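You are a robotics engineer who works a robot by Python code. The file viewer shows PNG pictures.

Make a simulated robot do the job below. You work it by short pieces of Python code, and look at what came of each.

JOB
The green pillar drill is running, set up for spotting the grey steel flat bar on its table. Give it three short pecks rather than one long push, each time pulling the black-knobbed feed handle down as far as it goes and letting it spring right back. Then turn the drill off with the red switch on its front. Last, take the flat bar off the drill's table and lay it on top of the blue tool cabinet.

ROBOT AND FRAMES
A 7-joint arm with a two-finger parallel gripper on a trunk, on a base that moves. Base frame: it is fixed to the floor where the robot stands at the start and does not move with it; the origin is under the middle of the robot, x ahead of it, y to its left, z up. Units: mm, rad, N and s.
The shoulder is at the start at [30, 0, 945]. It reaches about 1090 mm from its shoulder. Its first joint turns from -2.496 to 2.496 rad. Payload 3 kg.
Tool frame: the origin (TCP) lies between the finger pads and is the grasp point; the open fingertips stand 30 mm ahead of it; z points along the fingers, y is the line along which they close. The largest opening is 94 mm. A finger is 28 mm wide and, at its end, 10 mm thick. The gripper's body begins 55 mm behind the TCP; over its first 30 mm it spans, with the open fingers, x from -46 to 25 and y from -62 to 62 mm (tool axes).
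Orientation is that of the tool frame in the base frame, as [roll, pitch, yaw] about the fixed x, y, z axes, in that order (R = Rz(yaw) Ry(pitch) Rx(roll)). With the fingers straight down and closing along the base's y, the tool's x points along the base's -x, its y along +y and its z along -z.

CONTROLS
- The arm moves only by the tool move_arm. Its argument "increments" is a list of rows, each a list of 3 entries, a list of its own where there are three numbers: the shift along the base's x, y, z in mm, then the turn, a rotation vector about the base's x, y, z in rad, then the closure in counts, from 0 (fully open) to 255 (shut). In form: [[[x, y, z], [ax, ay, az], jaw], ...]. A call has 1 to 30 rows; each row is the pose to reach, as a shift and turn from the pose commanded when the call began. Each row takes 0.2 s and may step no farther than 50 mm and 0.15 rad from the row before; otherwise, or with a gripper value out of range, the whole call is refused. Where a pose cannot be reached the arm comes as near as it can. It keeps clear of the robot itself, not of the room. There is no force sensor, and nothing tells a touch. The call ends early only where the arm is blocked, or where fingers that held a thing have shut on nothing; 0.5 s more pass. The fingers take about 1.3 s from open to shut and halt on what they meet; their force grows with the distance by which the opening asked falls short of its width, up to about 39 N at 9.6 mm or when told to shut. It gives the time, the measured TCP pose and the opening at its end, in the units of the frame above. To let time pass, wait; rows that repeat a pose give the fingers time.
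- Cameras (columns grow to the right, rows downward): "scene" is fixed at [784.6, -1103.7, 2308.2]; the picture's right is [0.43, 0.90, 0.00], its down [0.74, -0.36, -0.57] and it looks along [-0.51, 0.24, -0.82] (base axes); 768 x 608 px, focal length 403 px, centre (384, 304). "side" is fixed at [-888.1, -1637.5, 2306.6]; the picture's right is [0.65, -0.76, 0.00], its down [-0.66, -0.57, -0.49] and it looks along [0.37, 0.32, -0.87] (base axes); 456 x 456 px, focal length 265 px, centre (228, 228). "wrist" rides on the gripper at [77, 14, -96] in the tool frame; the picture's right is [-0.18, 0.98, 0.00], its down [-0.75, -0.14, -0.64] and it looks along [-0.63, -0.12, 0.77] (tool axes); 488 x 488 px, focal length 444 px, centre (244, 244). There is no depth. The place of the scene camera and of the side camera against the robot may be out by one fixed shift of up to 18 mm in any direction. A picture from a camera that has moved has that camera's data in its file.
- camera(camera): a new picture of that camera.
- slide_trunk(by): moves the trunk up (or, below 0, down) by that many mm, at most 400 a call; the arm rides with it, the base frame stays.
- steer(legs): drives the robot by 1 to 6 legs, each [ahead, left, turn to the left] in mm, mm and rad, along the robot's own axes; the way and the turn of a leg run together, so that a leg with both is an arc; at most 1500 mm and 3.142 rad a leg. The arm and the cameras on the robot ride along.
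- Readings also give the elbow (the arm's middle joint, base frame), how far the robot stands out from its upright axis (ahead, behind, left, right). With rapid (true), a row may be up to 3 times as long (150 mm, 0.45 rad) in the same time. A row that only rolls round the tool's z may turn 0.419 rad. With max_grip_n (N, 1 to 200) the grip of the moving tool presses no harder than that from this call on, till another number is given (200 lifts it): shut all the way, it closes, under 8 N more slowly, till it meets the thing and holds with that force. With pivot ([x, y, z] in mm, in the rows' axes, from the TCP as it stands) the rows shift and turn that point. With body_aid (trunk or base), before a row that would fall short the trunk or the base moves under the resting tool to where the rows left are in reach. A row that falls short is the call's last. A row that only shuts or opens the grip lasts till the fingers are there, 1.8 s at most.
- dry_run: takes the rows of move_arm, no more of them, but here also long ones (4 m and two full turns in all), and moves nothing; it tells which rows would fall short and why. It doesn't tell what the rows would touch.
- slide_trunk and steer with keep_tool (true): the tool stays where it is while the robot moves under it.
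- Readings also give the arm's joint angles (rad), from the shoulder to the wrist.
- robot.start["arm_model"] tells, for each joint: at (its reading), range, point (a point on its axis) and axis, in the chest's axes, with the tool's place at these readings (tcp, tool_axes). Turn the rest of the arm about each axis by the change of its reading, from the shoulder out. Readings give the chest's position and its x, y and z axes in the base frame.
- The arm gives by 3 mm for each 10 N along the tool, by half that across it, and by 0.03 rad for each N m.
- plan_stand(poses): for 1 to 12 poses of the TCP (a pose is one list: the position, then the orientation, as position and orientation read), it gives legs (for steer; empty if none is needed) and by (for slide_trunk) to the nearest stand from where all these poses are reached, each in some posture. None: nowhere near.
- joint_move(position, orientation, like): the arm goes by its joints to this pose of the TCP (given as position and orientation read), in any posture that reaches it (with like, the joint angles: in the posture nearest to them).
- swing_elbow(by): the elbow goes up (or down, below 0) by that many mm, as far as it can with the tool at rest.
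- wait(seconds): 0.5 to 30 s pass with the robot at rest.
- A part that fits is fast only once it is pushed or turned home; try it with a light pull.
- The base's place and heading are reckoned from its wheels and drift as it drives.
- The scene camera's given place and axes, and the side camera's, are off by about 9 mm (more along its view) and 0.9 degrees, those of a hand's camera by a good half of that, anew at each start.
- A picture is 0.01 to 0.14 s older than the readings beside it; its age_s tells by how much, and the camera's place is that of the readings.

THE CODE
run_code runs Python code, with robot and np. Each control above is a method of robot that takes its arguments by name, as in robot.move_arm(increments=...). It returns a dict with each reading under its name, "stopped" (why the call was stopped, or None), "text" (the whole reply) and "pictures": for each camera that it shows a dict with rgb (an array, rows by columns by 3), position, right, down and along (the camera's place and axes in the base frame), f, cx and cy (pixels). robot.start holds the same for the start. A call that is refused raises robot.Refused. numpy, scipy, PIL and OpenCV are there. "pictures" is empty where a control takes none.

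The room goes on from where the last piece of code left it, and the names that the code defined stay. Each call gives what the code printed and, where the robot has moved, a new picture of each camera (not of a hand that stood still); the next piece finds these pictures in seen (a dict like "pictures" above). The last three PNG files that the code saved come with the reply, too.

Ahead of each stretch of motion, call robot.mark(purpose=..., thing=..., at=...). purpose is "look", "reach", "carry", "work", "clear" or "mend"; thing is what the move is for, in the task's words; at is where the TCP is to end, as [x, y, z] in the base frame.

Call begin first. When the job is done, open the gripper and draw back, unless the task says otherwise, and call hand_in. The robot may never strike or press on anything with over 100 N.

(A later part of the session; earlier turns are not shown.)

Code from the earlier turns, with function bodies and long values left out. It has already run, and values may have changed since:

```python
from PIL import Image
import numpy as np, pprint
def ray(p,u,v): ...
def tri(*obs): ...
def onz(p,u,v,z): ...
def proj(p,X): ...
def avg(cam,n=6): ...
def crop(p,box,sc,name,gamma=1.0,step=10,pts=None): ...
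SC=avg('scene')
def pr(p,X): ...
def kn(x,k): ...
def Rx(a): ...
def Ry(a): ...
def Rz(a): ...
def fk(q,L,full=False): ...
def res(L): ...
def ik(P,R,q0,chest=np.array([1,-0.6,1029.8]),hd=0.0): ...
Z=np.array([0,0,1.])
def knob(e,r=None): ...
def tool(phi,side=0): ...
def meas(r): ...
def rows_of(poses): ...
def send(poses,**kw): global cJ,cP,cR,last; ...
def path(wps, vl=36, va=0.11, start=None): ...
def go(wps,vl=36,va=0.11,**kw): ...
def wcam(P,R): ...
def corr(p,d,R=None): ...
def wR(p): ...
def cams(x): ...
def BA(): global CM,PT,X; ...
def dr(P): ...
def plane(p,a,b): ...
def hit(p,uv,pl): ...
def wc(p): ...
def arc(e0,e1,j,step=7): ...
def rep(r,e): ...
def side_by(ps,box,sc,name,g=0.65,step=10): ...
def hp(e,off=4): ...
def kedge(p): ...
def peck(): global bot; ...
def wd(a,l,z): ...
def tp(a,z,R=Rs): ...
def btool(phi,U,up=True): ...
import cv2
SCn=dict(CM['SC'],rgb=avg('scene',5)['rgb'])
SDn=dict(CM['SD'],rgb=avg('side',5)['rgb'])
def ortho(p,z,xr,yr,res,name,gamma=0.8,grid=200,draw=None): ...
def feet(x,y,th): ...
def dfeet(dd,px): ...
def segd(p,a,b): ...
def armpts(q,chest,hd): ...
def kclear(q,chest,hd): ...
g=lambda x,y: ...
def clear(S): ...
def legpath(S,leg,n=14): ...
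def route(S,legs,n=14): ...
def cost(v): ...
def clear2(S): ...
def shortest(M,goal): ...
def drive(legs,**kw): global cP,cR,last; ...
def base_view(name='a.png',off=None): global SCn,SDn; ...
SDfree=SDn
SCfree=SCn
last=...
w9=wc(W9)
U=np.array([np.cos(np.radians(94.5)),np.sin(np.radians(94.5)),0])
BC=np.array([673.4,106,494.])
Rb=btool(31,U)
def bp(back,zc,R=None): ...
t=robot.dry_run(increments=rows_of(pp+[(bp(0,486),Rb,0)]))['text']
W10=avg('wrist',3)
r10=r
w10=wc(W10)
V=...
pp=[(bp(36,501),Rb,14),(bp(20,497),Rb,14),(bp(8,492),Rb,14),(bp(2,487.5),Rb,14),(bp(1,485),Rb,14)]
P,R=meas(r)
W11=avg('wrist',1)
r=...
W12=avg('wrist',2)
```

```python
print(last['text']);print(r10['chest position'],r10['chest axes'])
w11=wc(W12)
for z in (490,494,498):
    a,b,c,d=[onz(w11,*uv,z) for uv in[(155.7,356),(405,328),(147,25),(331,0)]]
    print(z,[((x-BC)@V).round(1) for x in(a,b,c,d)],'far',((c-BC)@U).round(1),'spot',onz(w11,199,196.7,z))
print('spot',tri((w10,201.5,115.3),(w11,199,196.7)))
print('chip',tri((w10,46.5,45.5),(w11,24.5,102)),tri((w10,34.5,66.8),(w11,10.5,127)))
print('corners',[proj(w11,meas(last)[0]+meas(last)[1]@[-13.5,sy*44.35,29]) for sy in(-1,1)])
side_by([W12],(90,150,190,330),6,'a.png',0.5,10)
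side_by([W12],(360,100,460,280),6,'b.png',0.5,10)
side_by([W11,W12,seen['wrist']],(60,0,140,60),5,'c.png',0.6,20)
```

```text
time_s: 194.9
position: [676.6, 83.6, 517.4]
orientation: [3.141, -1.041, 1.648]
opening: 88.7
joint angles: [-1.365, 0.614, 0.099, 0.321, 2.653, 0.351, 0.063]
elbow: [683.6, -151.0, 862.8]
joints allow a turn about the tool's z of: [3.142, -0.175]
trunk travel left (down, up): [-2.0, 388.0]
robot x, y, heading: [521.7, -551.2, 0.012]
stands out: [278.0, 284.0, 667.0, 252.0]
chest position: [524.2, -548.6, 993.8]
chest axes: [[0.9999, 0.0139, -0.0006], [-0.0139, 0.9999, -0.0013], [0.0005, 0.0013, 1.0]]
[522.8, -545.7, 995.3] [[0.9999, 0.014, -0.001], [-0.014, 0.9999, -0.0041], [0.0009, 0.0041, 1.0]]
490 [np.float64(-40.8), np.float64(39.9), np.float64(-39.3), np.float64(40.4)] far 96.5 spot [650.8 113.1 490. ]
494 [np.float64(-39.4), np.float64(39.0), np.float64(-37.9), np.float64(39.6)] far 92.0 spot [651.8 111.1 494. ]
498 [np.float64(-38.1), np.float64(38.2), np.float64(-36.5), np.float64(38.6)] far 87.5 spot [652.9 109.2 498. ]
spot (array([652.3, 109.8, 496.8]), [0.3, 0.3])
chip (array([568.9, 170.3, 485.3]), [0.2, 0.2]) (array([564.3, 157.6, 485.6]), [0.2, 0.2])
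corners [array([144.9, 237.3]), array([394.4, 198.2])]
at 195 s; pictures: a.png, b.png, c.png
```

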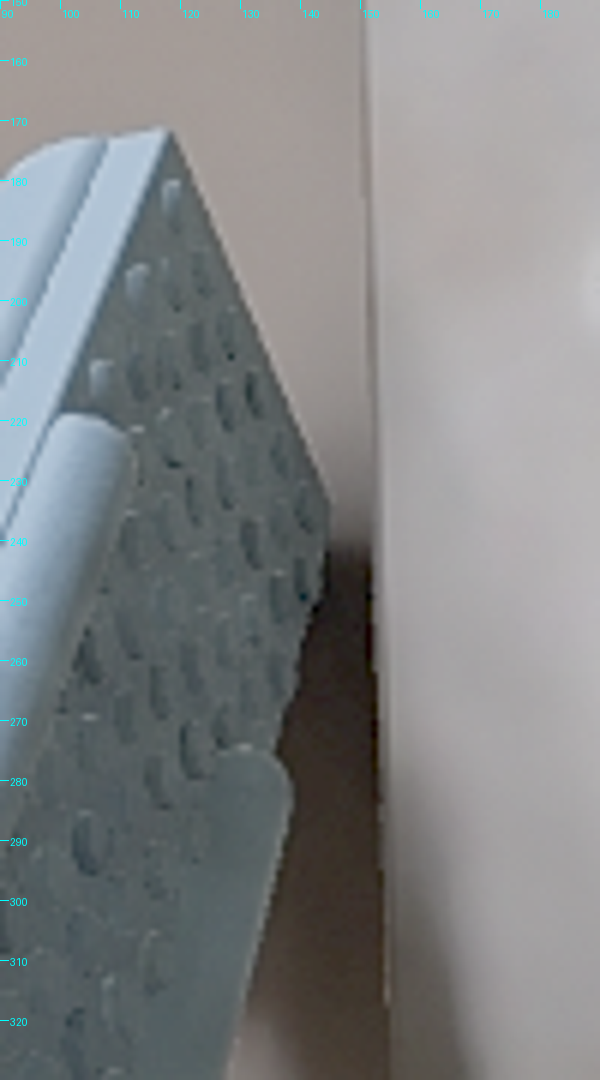

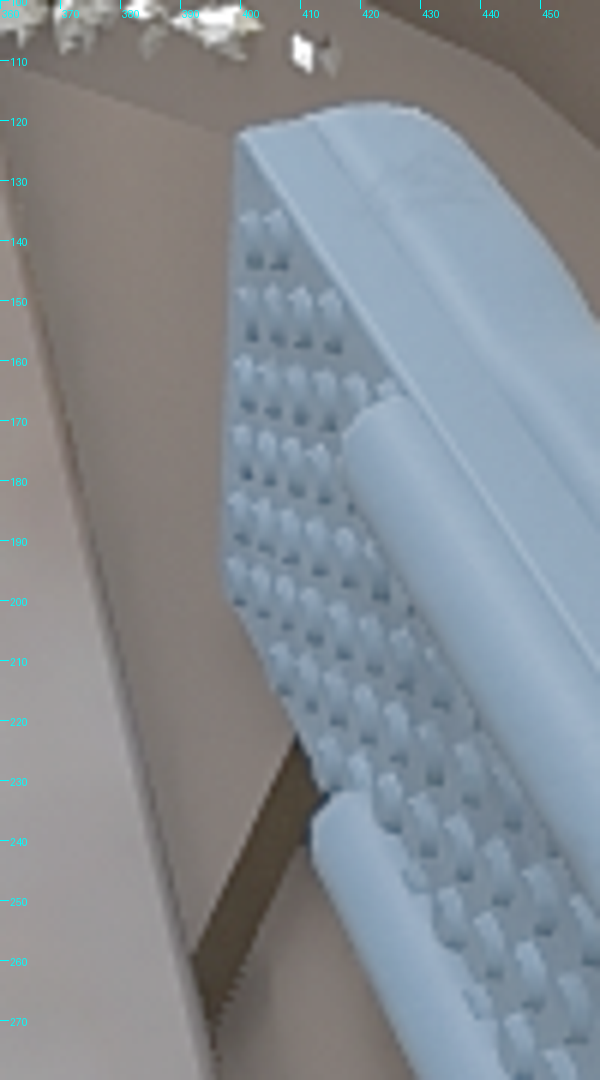

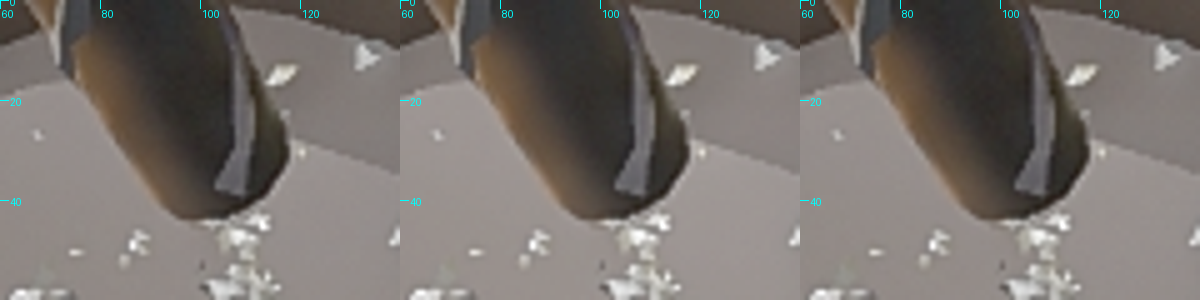

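```python
Rb=btool(34,U)
r=send([(bp(0,486)+V*0.0,Rb,14)])
P,R=meas(r);print('corner',P+R@[-13.5,0,29.5],r['chest axes'])
W13=avg('wrist',1)
r=send([(bp(0,486),Rb,255)])
P,R=meas(r);print('corner',P+R@[-13.5,0,29.5],r['chest axes'])
W14=avg('wrist',2);r14=r
side_by([W13,W14],(0,0,488,380),1.45,'a.png',0.7,40)
```

```text
t 195.5 P [676.6  85.3 518.1] err [ 1.9 -3.8  4.4] [ 0.006  0.    -0.005] open 88.7 q [-1.367, 0.604, 0.093, 0.321, 2.655, 0.321, 0.073]
corner [675.35248035 102.31706128 490.50718717] [[0.9999, 0.0139, -0.0005], [-0.0139, 0.9999, -0.0003], [0.0005, 0.0003, 1.0]]
t 196.5 P [676.2  87.7 518.1] err [ 1.5 -1.4  4.4] [ 0.006  0.    -0.005] open 77.9 q [-1.367, 0.604, 0.093, 0.321, 2.656, 0.321, 0.072]
corner [674.95248035 104.71706128 490.50718717] [[0.9999, 0.014, -0.0006], [-0.014, 0.9999, -0.0017], [0.0006, 0.0017, 1.0]]
at 197 s; pictures: scene, wrist, side, a.png
```

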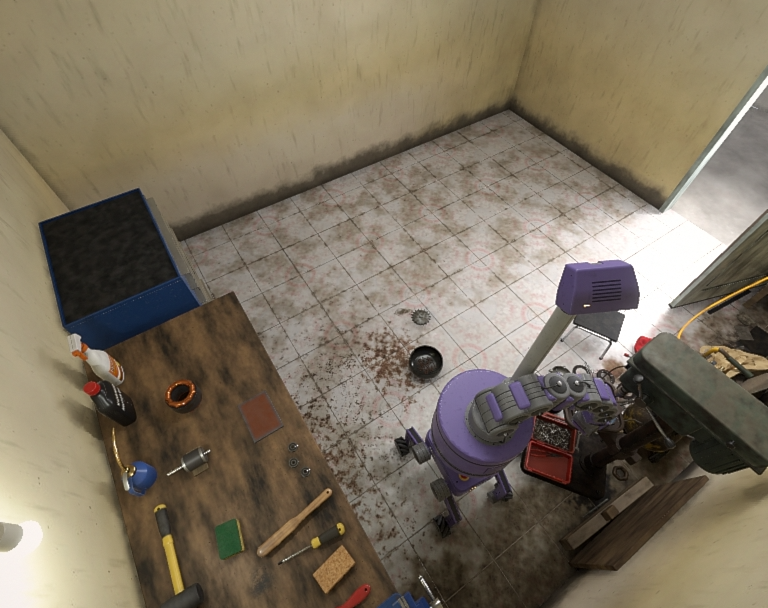

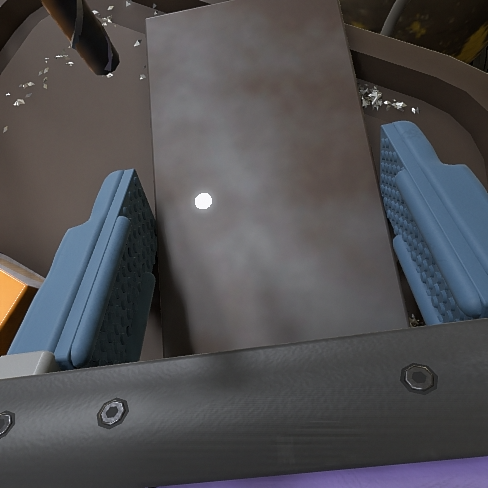

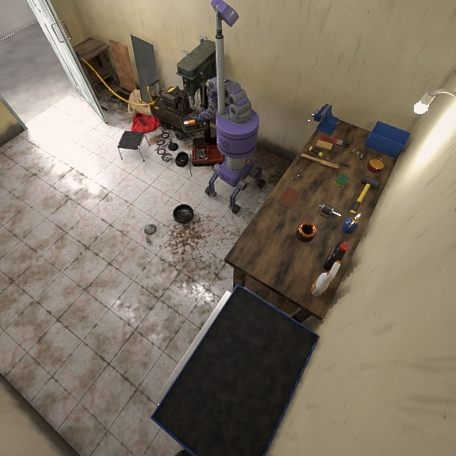

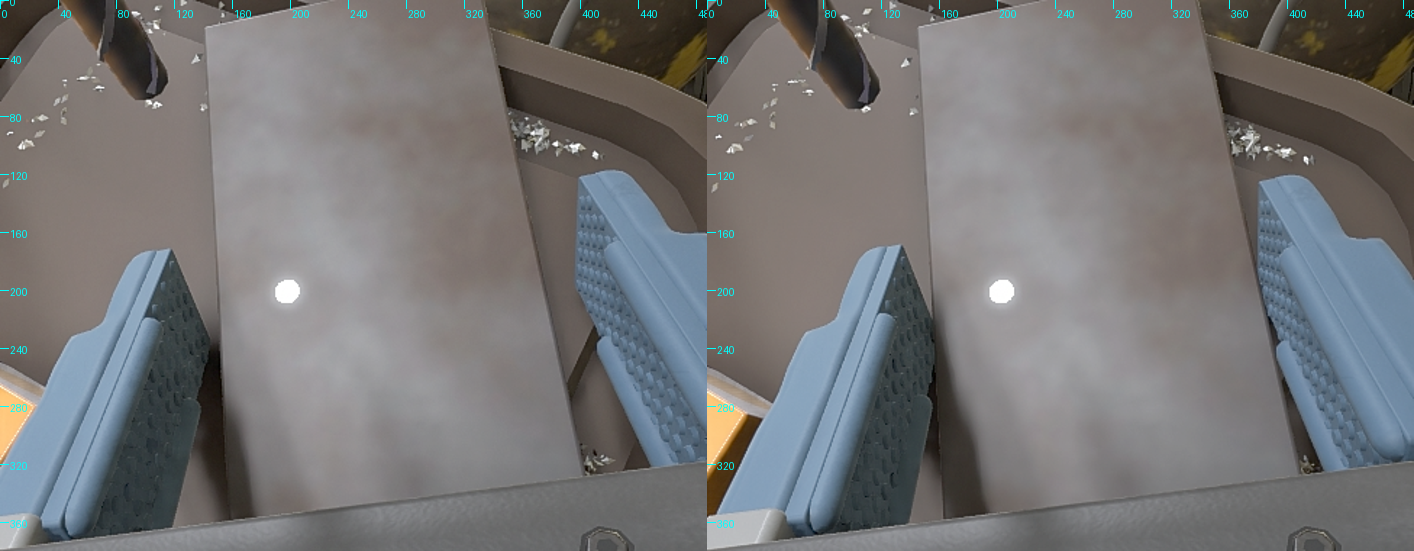

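```python
robot.mark(purpose='carry',thing='grey steel flat bar',at=[-850,-1600,975])
r=send([(bp(0,491),Rb,255),(bp(1,496),Rb,255),(bp(3,501),Rb,255),(bp(8,505),Rb,255),(bp(14,507),Rb,255)])
P,R=meas(r);print('corner',P+R@[-13.5,0,29.5],r['chest axes'])
W15=avg('wrist',2)
side_by([W14,W15],(0,0,488,380),1.45,'a.png',0.7,40)
```

```text
t 198.1 P [676.1  76.  535.1] err [0.3 0.8 0.4] [-0.007  0.003 -0.001] open 77.9 q [-1.361, 0.578, 0.11, 0.356, 2.637, 0.335, 0.03]
corner [674.69911686  92.67223899 507.30478506] [[0.9999, 0.014, -0.0013], [-0.014, 0.9999, -0.0057], [0.0012, 0.0057, 1.0]]
at 198 s; pictures: scene, wrist, side, a.png
```

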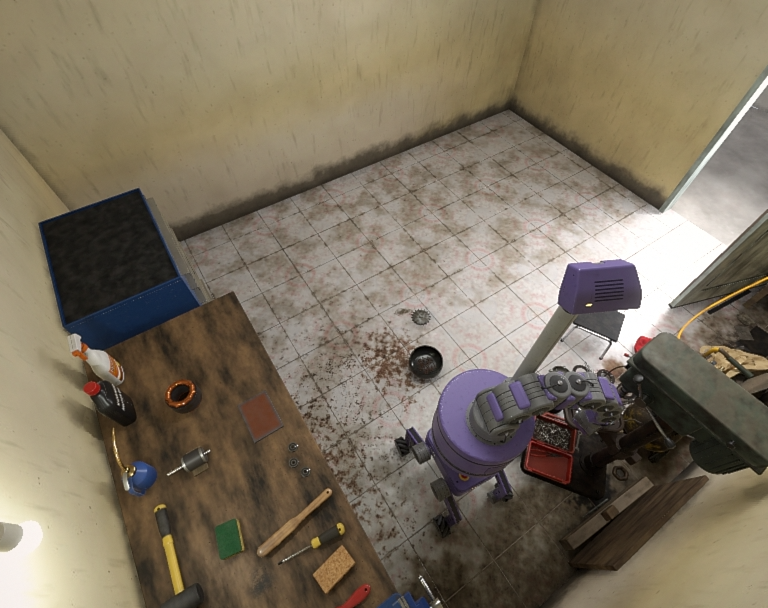

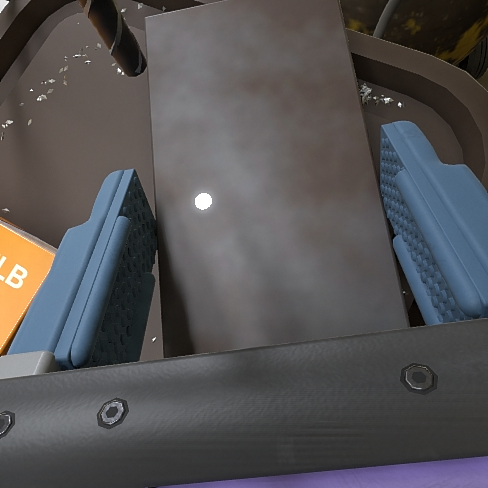

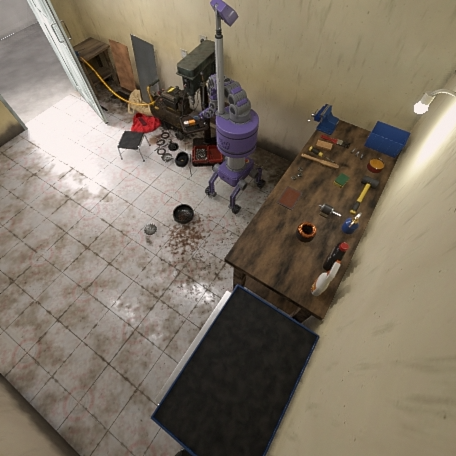

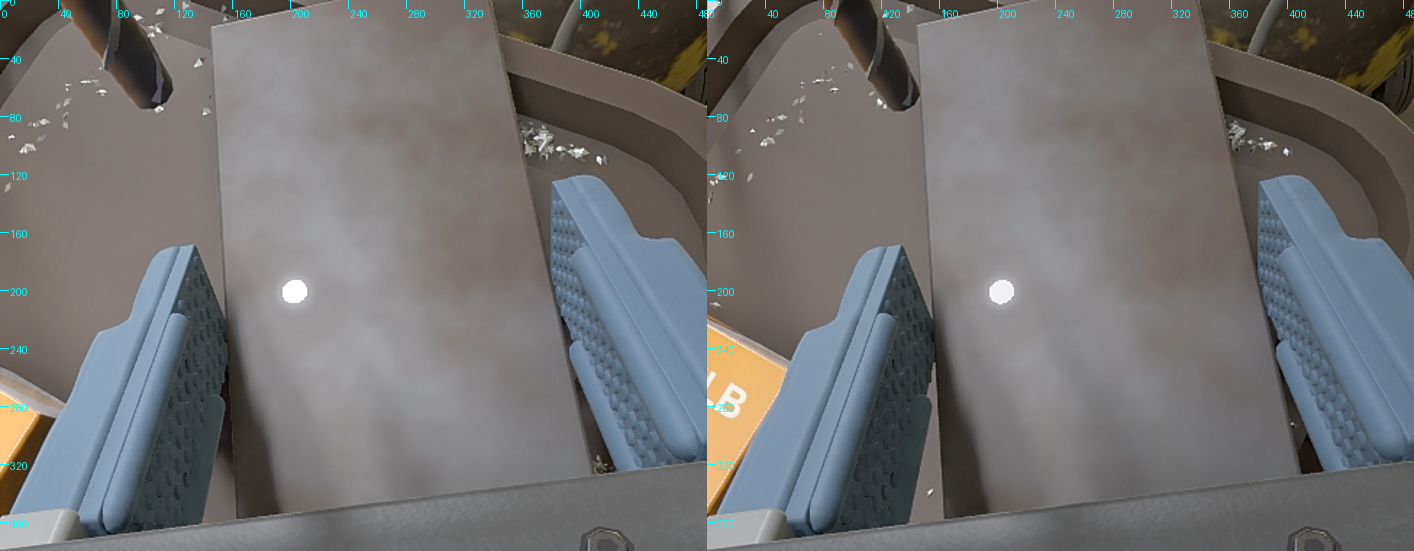

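```python
pp=path([(bp(130,512),Rb,255)],vl=20);t=robot.dry_run(increments=rows_of(pp))['text'];print(t)
def spot(p):
    g=np.asarray(p['rgb'],float).min(2)[150:260,170:250];m=g>max(170,g.max()-25);yy,xx=np.nonzero(m);return (round(xx.mean()+170,1),round(yy.mean()+150,1),int(m.sum())) if m.any() else None
if t.startswith('every'):
    r=send(pp);W16=avg('wrist',1);print(spot(W15),spot(W16))
    if r['opening']>75 and not r['stopped'] and abs(spot(W16)[1]-spot(W15)[1])<3:
        r=drive([[10,-245,0]]);W17=avg('wrist',1);print(spot(W17))
        side_by([W16,W17],(0,0,488,380),1.45,'a.png',0.7,40)
```

```text
every row is in reach
t 200.8 P [684.6 -39.4 538.7] err [-0.3  1.1 -1. ] [-0.002 -0.001 -0.001] open 77.9 q [-1.255, 0.562, 0.187, 0.459, 2.482, 0.431, -0.236]
(np.float64(202.9), np.float64(200.8), 225) (np.float64(202.8), np.float64(200.8), 226)
None t 203.2 base [537.7, -801.2, 0.013] P [699.6, -291.0, 540.6] open 77.9
(np.float64(202.8), np.float64(200.8), 226)
at 203 s; pictures: scene, wrist, side, a.png
```

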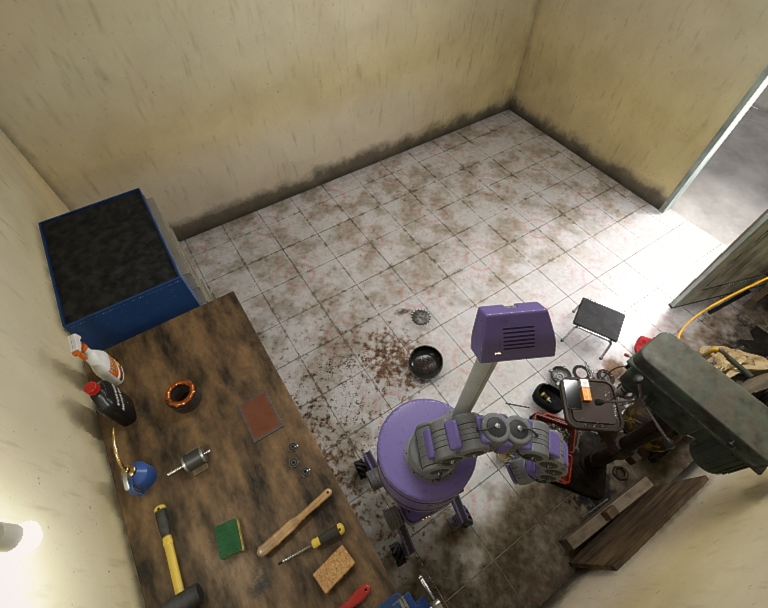

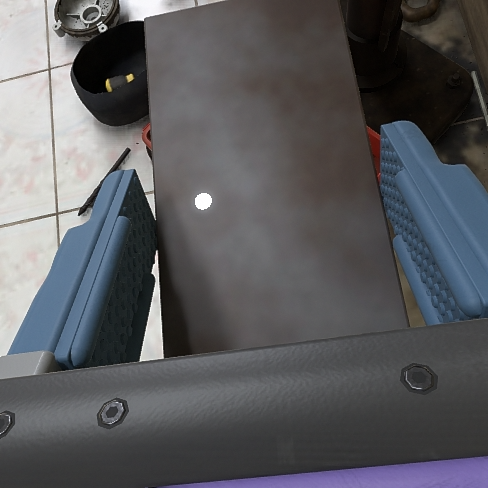

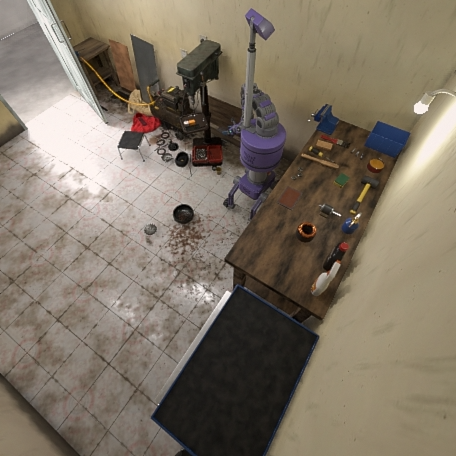

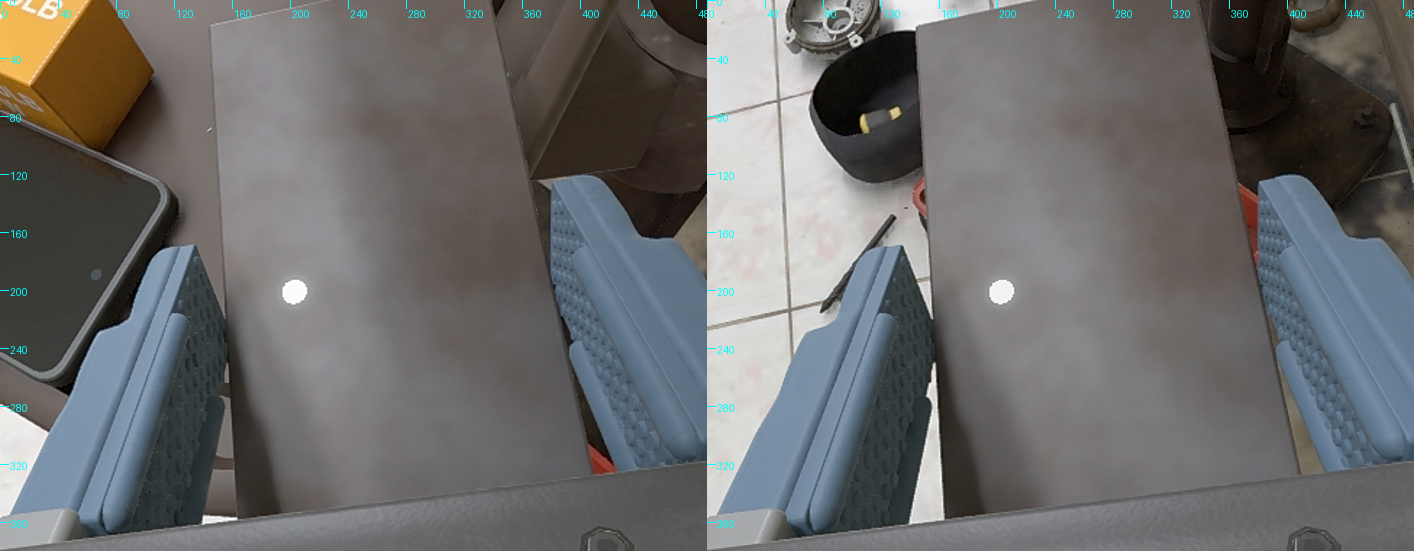

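```python
r=drive([[-1110,10,0],[-195,-165,0]]);W18=avg('wrist',1);print(spot(W18))
base_view()
crop(SDn,(140,270,330,456),5.5,'b.png',0.6,20)
side_by([SC,SCn],(400,300,700,520),2.3,'c.png',0.7,50)
print(last['text'])
```

```text
None t 210.9 base [-805.5, -962.4, -0.005] P [-635.7, -458.7, 539.6] open 77.9
(np.float64(202.8), np.float64(200.7), 216)
time_s: 210.9
position: [-635.7, -458.7, 539.6]
orientation: [-3.141, -0.972, 1.634]
opening: 77.9
joint angles: [-1.255, 0.562, 0.188, 0.461, 2.482, 0.431, -0.236]
elbow: [-577.5, -625.3, 898.4]
trunk travel left (down, up): [-2.0, 388.0]
robot x, y, heading: [-805.5, -962.4, -0.005]
stands out: [301.0, 287.0, 543.0, 264.0]
chest position: [-804.2, -959.7, 995.6]
chest axes: [[1.0, -0.0032, -0.0015], [0.0032, 1.0, -0.0048], [0.0015, 0.0048, 1.0]]
at 211 s; pictures: scene, wrist, side, a.png, b.png, c.png
```

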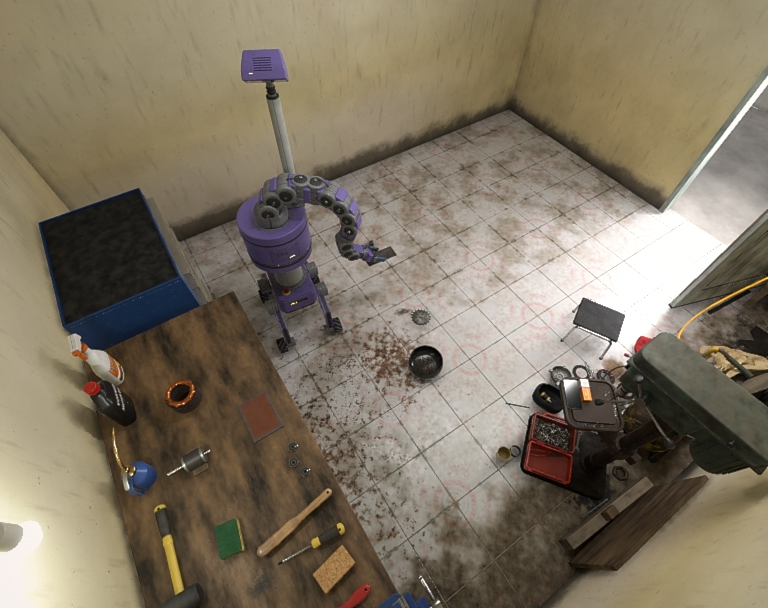

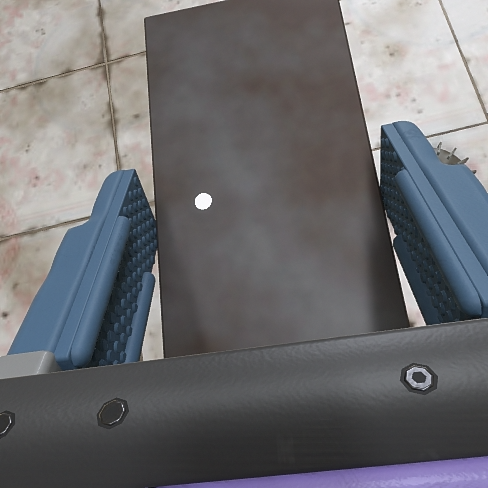

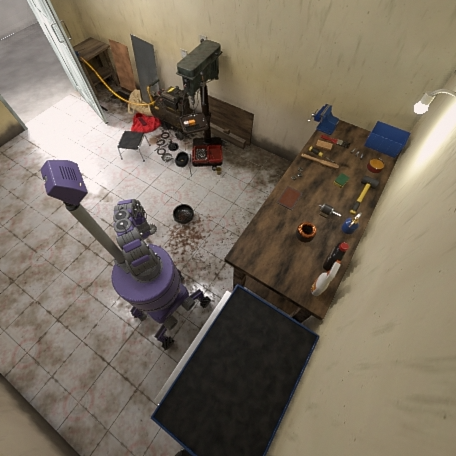

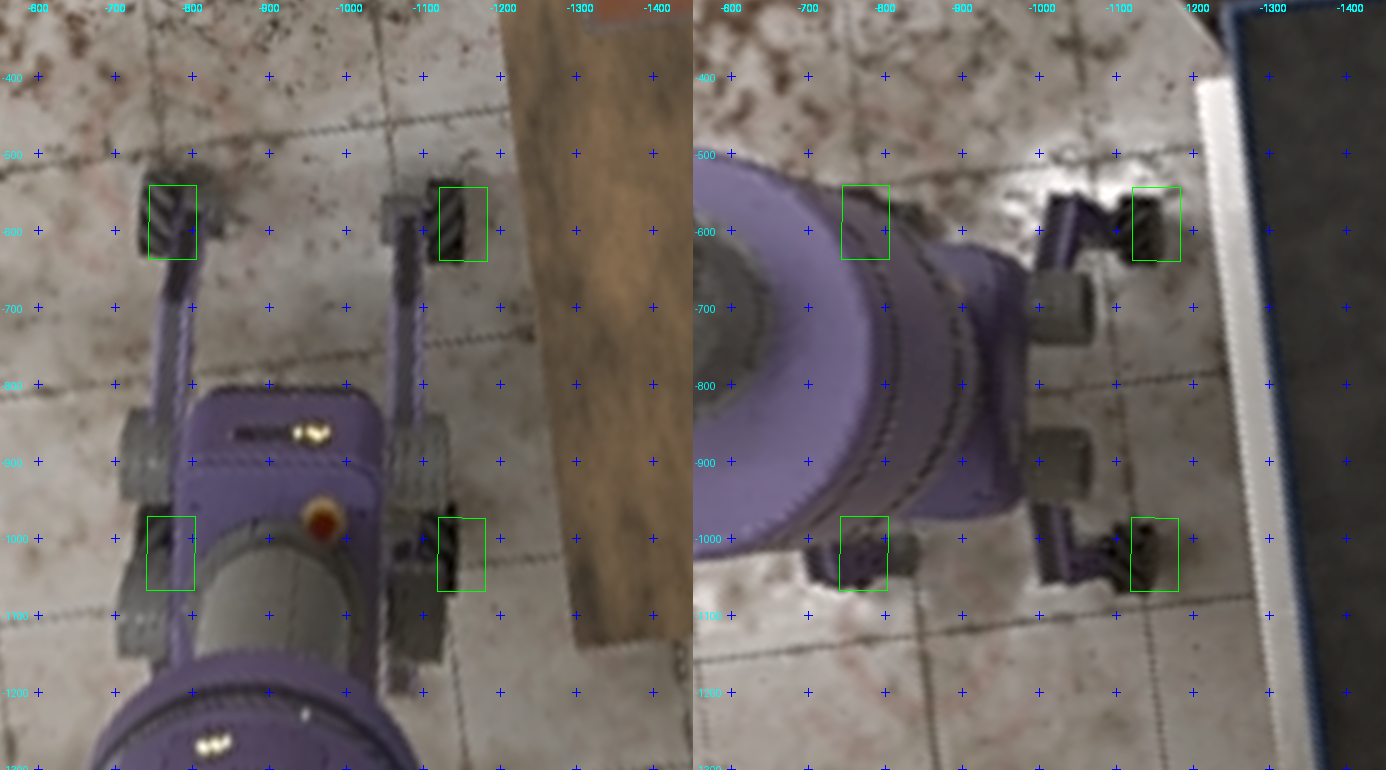

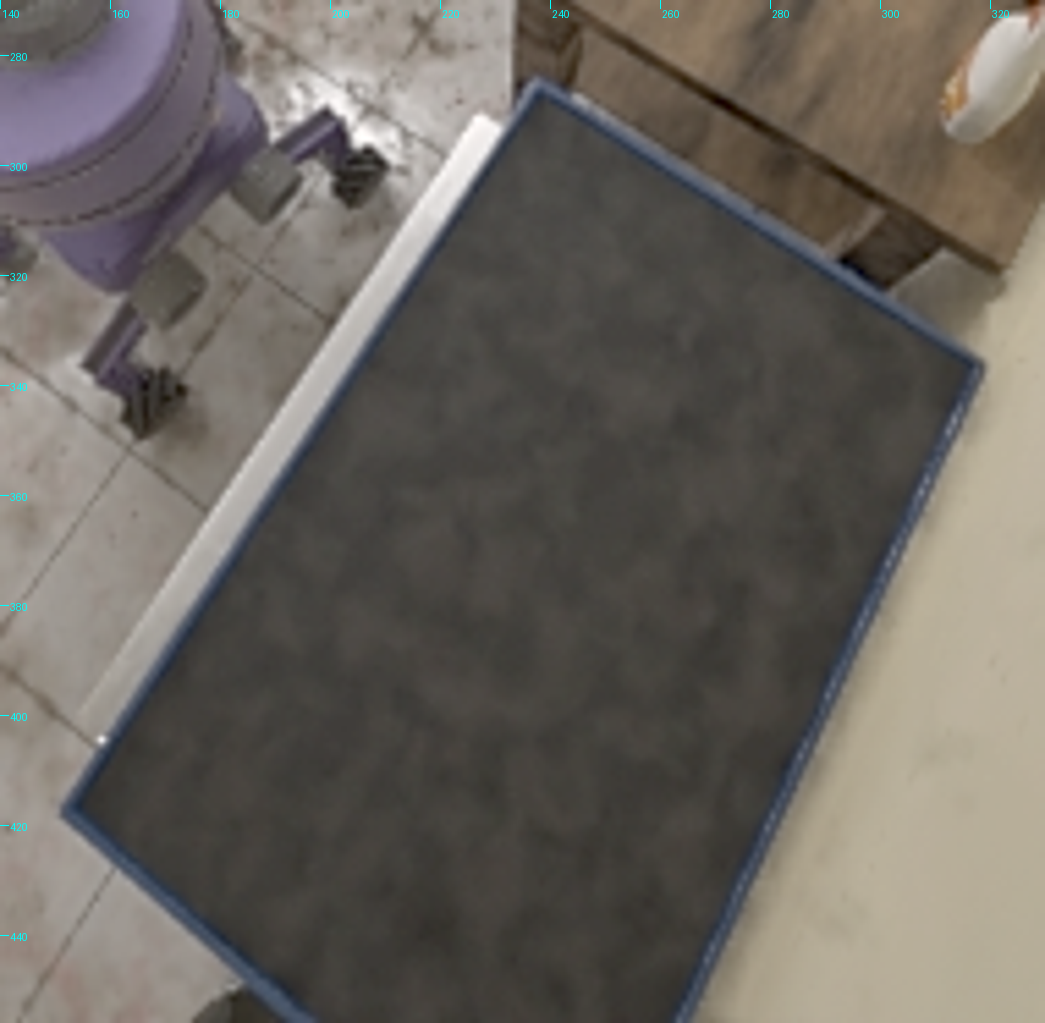

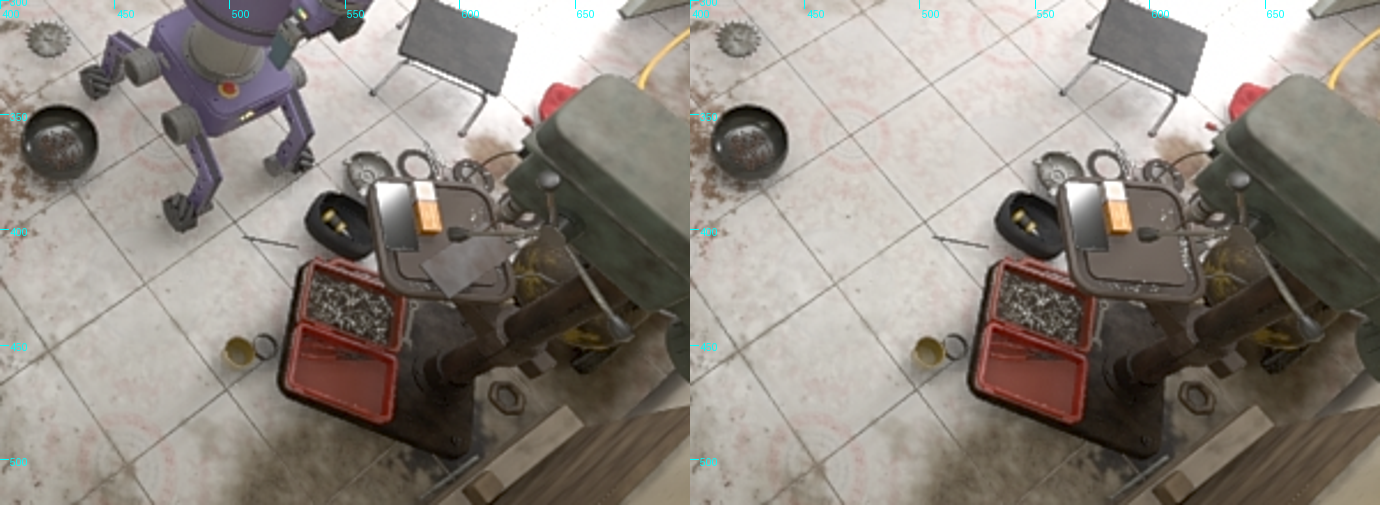

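```python
hdz=tri((CM['SC'],264,57),(CM['SD'],61,177));print('head',hdz)
if hdz[0][2]<1900:
    robot.mark(purpose='carry',thing='grey steel flat bar',at=[-790,-1612,972])
    r=robot.slide_trunk(by=330);last=r;cP,cR=meas(r);print(r['stopped'],r['position'],r['chest position'],r['opening'])
    S0=np.array(r['chest position'])+[28.6,1.3,0];d=cP-S0;az0=np.arctan2(d[1],d[0]);rad0=np.hypot(*d[:2]);h0=np.arctan2(cR[1,2],cR[0,2]);z0=cP[2]
    az1=np.radians(-91);rad1=648;h1=np.radians(-76)
    def sw(t):
        az=az0+(az1-az0)*t;k=np.clip((t-0.55)/0.45,0,1);rad=rad0+(rad1-rad0)*k*k*(3-2*k);k=np.clip(t/0.6,0,1);z=z0+(1030-z0)*k*k*(3-2*k);h=h0+(h1-h0)*t
        return (np.array([S0[0]+rad*np.cos(az),S0[1]+rad*np.sin(az),z]),btool(34,np.array([np.cos(h),np.sin(h),0])),255)
    def ts(a,b,n,e=3):
        w=np.array([min(1,(i+1)/e,(n-i)/e) for i in range(n)]);return a+(b-a)*np.cumsum(w)/w.sum()
    q=np.array(r['joint angles'])
    for t in np.linspace(0,1,7):q,er=ik(*sw(t)[:2],q,np.array(r['chest position']));print(sw(t)[0].round(),q.round(2),round(er,1))
    t=robot.dry_run(increments=rows_of([sw(t) for t in np.linspace(0.05,1,20)]+[(sw(1)[0]-Z*75,sw(1)[1],255)]))['text'];print(t)
    if t.startswith('every'):
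        r=send([sw(t) for t in ts(0,0.52,22)])
        if not r['stopped'] and r['opening']>75:r=send([sw(t) for t in ts(0.52,1,25)])
    W19=avg('wrist',2);print(spot(W19))
    SCn=dict(CM['SC'],rgb=avg('scene',4)['rgb']);SDn=dict(CM['SD'],rgb=avg('side',4)['rgb'])
    crop(SCn,(30,160,230,340),5,'a.png',0.6,10);crop(SDn,(150,270,330,440),5.5,'b.png',0.6,10)
```

```text
head (array([-803.8, -803.9, 1600.1]), [7.0, 7.0])
None [-636.4, -458.2, 868.8] [-804.3, -958.7, 1324.4] 77.5
[-636. -458.  869.] [-1.27  0.57  0.21  0.46  2.45  0.43 -0.24] 0.0
[-421. -579.  899.] [-0.83  0.54  0.3   0.48  2.37  0.42 -0.3 ] 0.0
[-286. -786.  963.] [-0.28  0.47  0.35  0.53  2.33  0.39 -0.47] 0.0
[ -263. -1032.  1018.] [ 0.27  0.42  0.37  0.57  2.37  0.36 -0.61] 0.0
[ -338. -1274.  1030.] [ 0.69  0.4   0.41  0.56  2.39  0.34 -0.58] 0.0
[ -504. -1501.  1030.] [ 0.99  0.4   0.43  0.48  2.39  0.28 -0.33] 0.0
[ -787. -1605.  1030.] [ 1.35  0.42  0.45  0.43  2.34  0.25 -0.16] 0.0
every row is in reach
t 220.6 P [ -265.6 -1061.   1021.8] err [ 2.4  0.6 -0.4] [ 0.003  0.004 -0.001] open 77.5 q [0.284, 0.412, 0.485, 0.581, 2.318, 0.337, -0.744]
t 226.8 P [ -785.7 -1609.2  1031.1] err [ 1.3 -3.9  1.1] [ 0.003  0.002 -0.006] open 77.5 q [1.302, 0.405, 0.52, 0.435, 2.309, 0.241, -0.23]
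(np.float64(201.8), np.float64(202.9), 13)
at 227 s; pictures: scene, wrist, side, a.png, b.png
```

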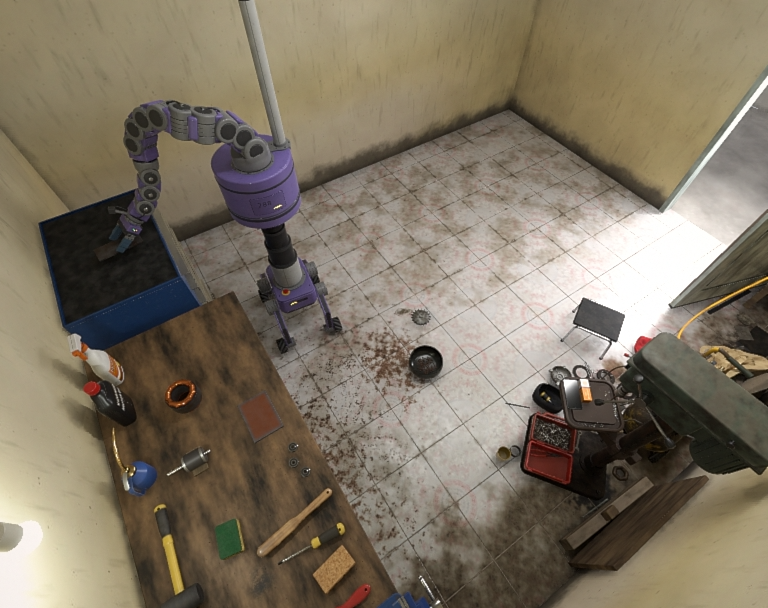

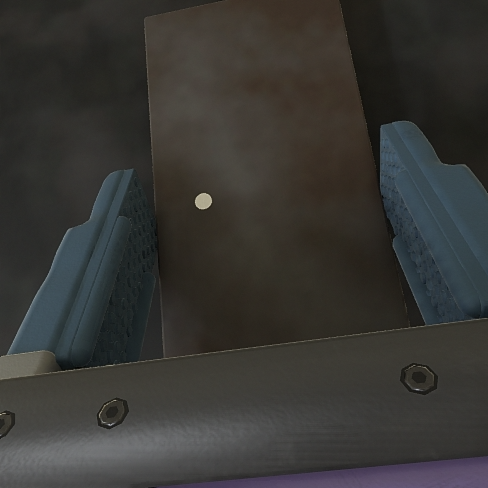

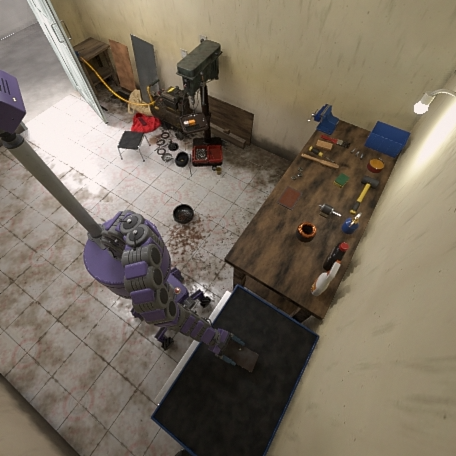

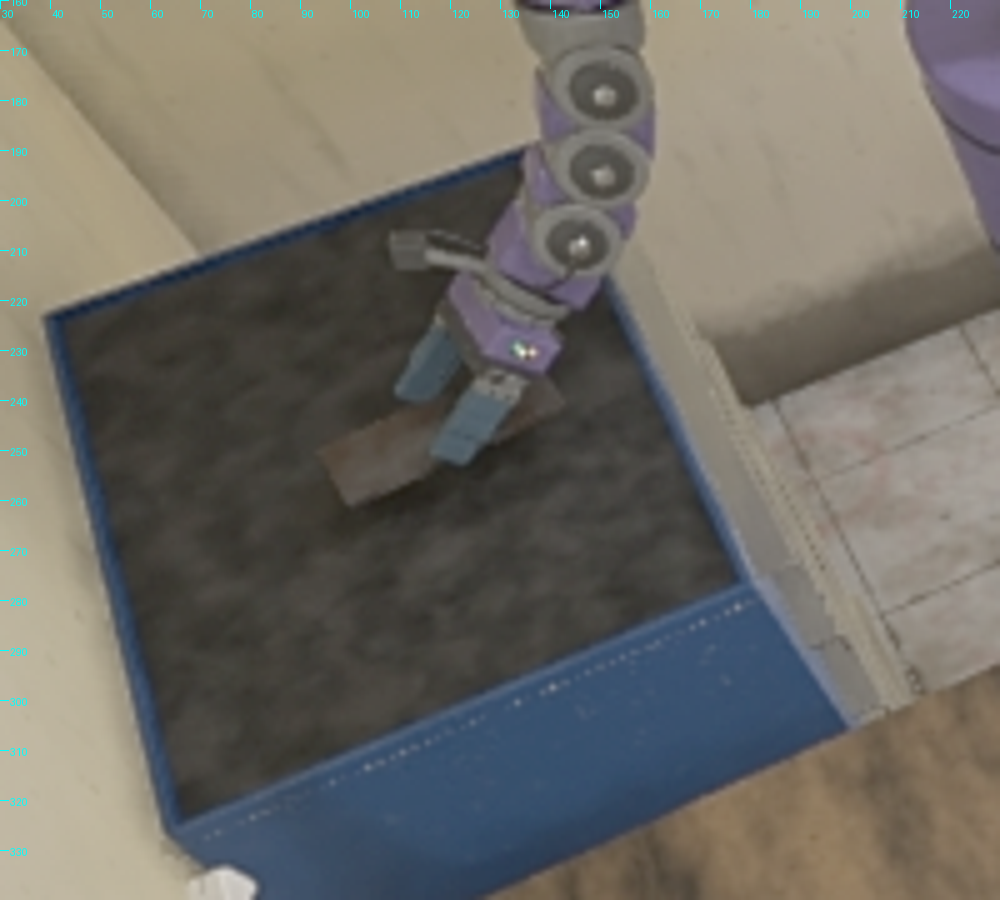

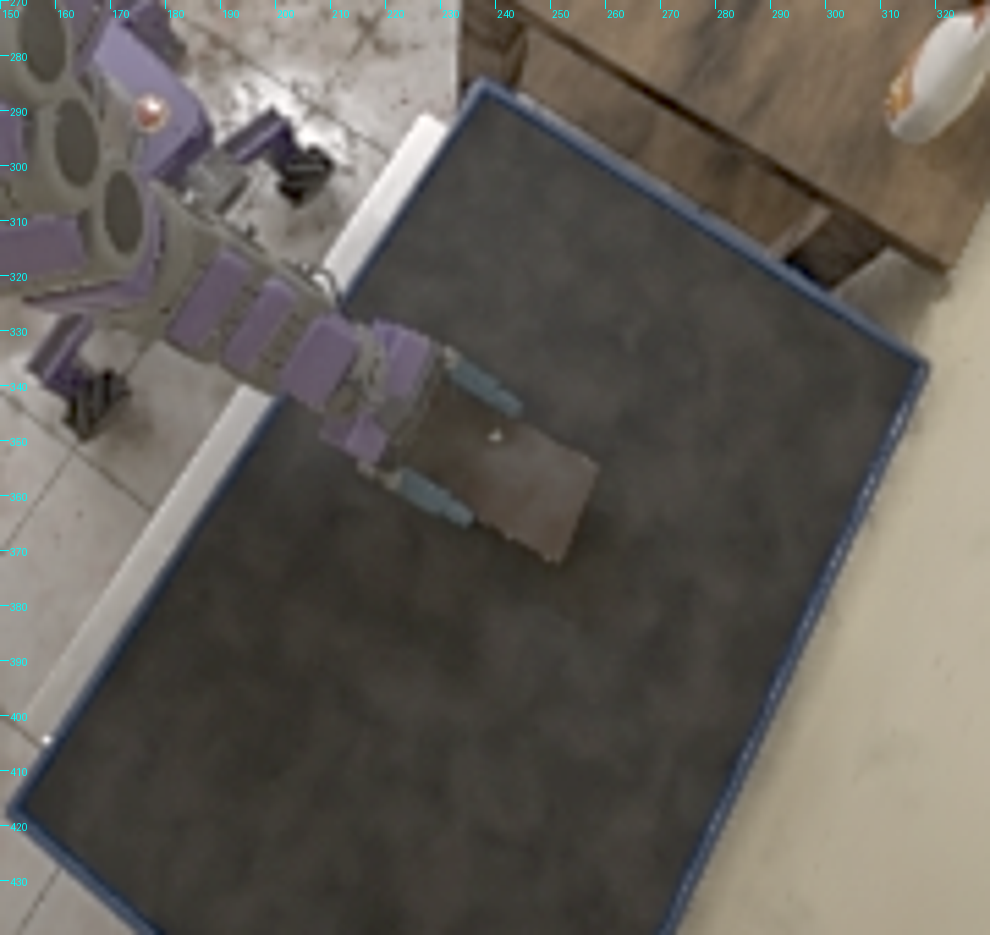

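```python
print('bar far corners',tri((SCn,93,250.5),(SDn,251.3,372.3)),tri((SCn,100,261.3),(SDn,258.8,354)),'expected top',meas(last)[0][2]-27.7+6)
def samp(p,z,dx=0,dy=0):
    xs=np.arange(-1100,-600,3.);ys=np.arange(-1820,-1520,3.)
    G=np.stack([*np.meshgrid(xs+dx,ys+dy,indexing='ij'),np.full((len(xs),len(ys)),z)],-1)-p['position'];d=G@p['along']
    u=p['cx']+p['f']*(G@p['right'])/d-.5;v=p['cy']+p['f']*(G@p['down'])/d-.5
    im=cv2.remap(np.asarray(p['rgb'],'float32').mean(2),u.astype('float32'),v.astype('float32'),cv2.INTER_LINEAR)
    im=cv2.GaussianBlur(im,(0,0),1.5)-cv2.GaussianBlur(im,(0,0),10);return (im-im.mean())/im.std()
sc=sorted([(round(float((samp(SCfree,z,0,dy)*samp(SDfree,z)).mean()),3),z,dy) for z in range(915,965,1) for dy in range(-8,9,2)])[::-1];print(sc[:6])
```

```text
bar far corners (array([ -813.6, -1702. ,   994.2]), [3.4, 3.4]) (array([ -735.7, -1682.1,   993.8]), [1.7, 1.7]) expected top 1009.3999999999999
[(0.935, 944, -2), (0.932, 945, -2), (0.928, 943, -2), (0.926, 945, 0), (0.923, 944, 0), (0.922, 944, -4)]
at 227 s; pictures: none, as the robot has not moved
```

```python
print(last['chest axes'])
Ptop=cP.copy();Rc=cR.copy()
robot.mark(purpose='carry',thing='grey steel flat bar',at=(Ptop-Z*43).round().tolist())
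r=send([(Ptop-Z*d,Rc,255) for d in (6,15,24,31,36,40,42.5,44.5)]);print(r['chest axes'])
W20=avg('wrist',2);SCn=dict(CM['SC'],rgb=avg('scene',4)['rgb'])
side_by([W19,W20],(0,0,488,380),1.45,'a.png',0.55,40);crop(SCn,(80,200,180,290),10,'b.png',0.55,10)
```

```text
[[1.0, -0.0032, -0.0001], [0.0032, 1.0, 0.0046], [0.0, -0.0046, 1.0]]
t 228.7 P [ -786.  -1606.4   987.4] err [ 1.  -1.1  1.9] [ 0.    -0.    -0.006] open 77.7 q [1.269, 0.452, 0.489, 0.412, 2.295, 0.272, -0.101]
[[1.0, -0.0031, -0.0001], [0.0031, 1.0, 0.0043], [0.0001, -0.0043, 1.0]]
at 229 s; pictures: scene, wrist, side, a.png, b.png
```

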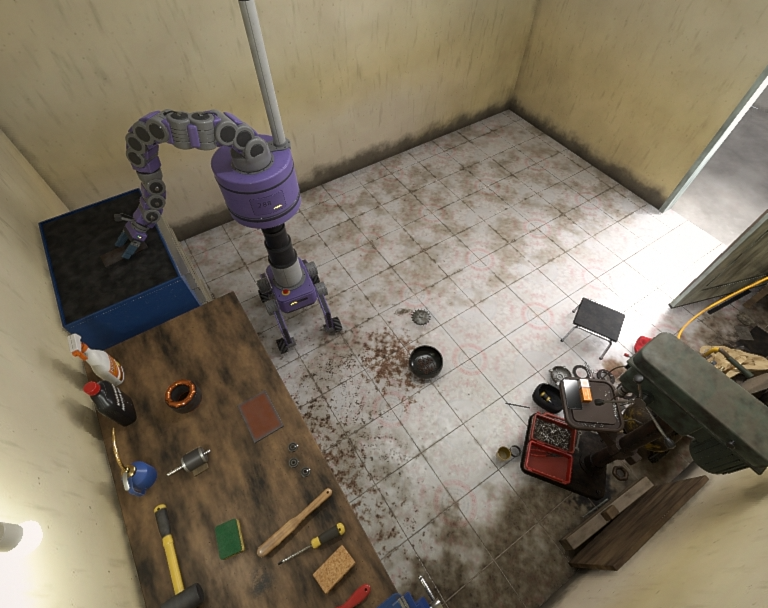

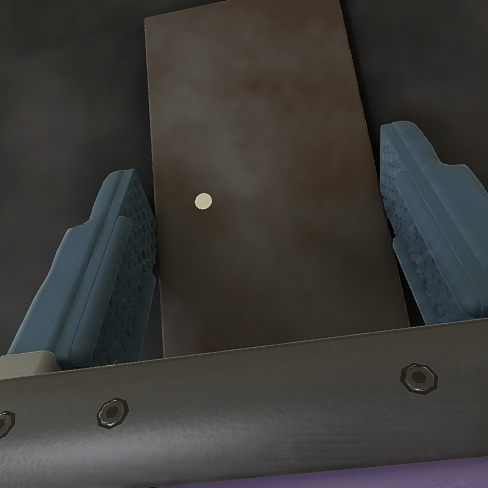

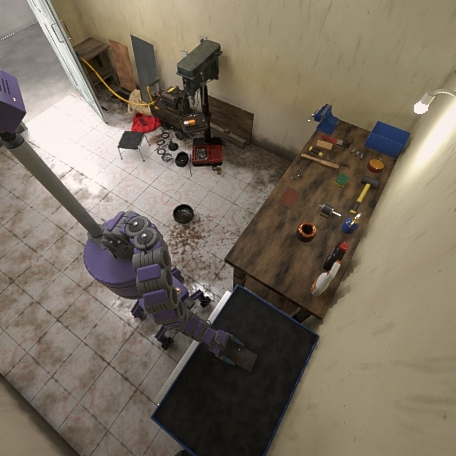

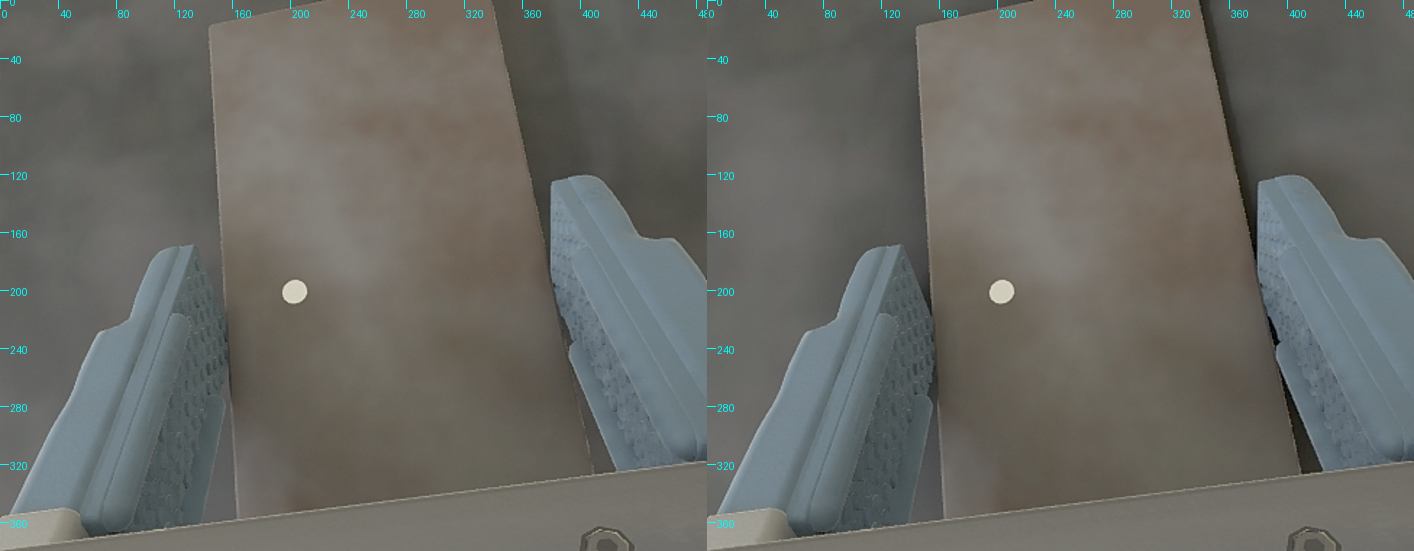

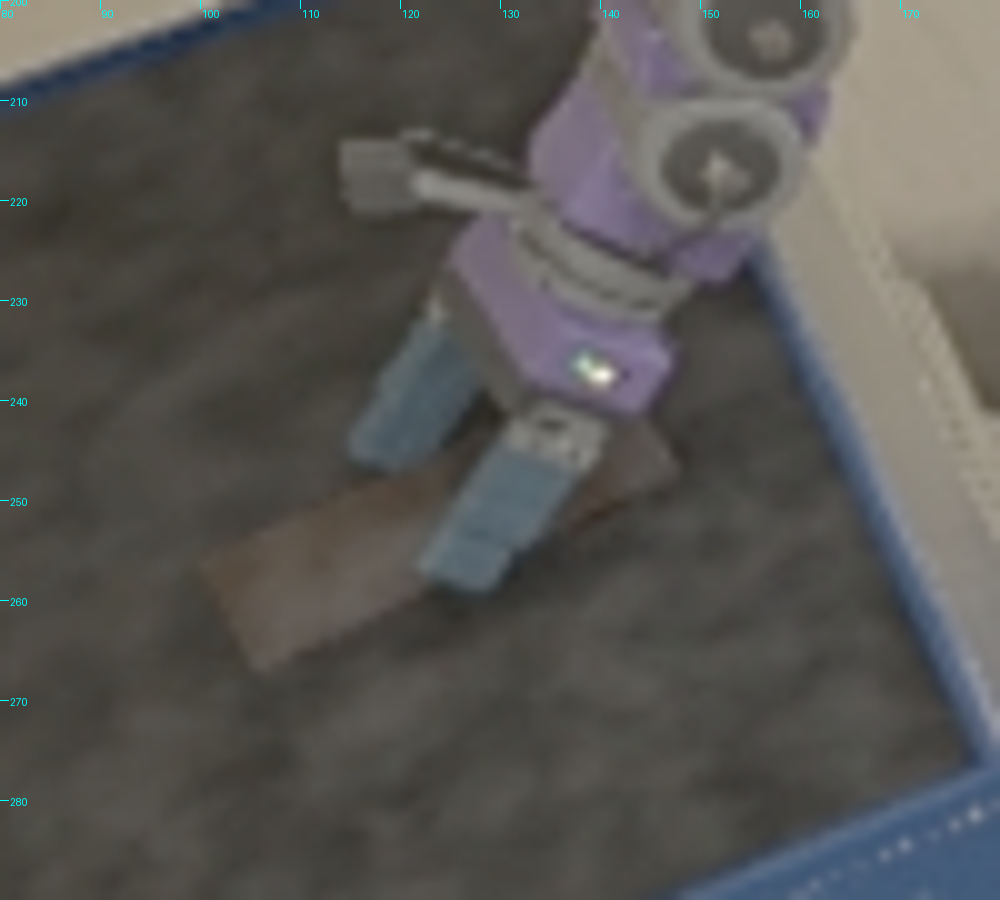

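```python
d=44.5;ok=False
for i in range(3):
    d+=3;r=send([(Ptop-Z*d,Rc,255)]);tilt=r['chest axes'][1][2];print(tilt)
    if tilt<0.0034 or r['position'][2]-cP[2]>4:ok=True;break
if ok:
    hz=Rc[:,2]*[1,1,0];hz/=np.linalg.norm(hz);Pd=cP.copy();Pend=Pd-hz*130+Z*150
    robot.mark(purpose='clear',thing='grey steel flat bar',at=Pend.round().tolist())
    pp=[(Pd,Rc,0)]+path([(Pd-hz*12+Z*35,Rc,0),(Pend,btool(42,hz),0)],vl=28,start=(Pd,Rc,0))
    t=robot.dry_run(increments=rows_of(pp))['text'];print(t)
    if t.startswith('every'):r=send(pp)
SCn=dict(CM['SC'],rgb=avg('scene',4)['rgb']);SDn=dict(CM['SD'],rgb=avg('side',4)['rgb'])
crop(SCn,(30,160,230,340),5,'a.png',0.6,10)
side_by([SC,SCn],(555,335,695,455),5,'b.png')
df=np.abs(SCn['rgb'].astype(float)-SC['rgb']).max(2);Image.fromarray(np.clip(df*4,0,255).astype('uint8')).resize((1152,912)).save('c.png')
```

```text
t 229.1 P [ -786.1 -1606.2   987.3] err [ 0.9 -0.9  4.8] [-0.003  0.    -0.006] open 77.7 q [1.267, 0.454, 0.489, 0.412, 2.295, 0.274, -0.099]
0.0039
every row is in reach
t 231.8 P [ -819.6 -1478.7  1132.6] err [-1.1  0.5  0.1] [-0.004 -0.001 -0.003] open 93.8 q [1.841, 0.269, 0.375, 0.623, 2.71, 0.237, -0.813]
at 232 s; pictures: scene, wrist, side, a.png, b.png, c.png
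```

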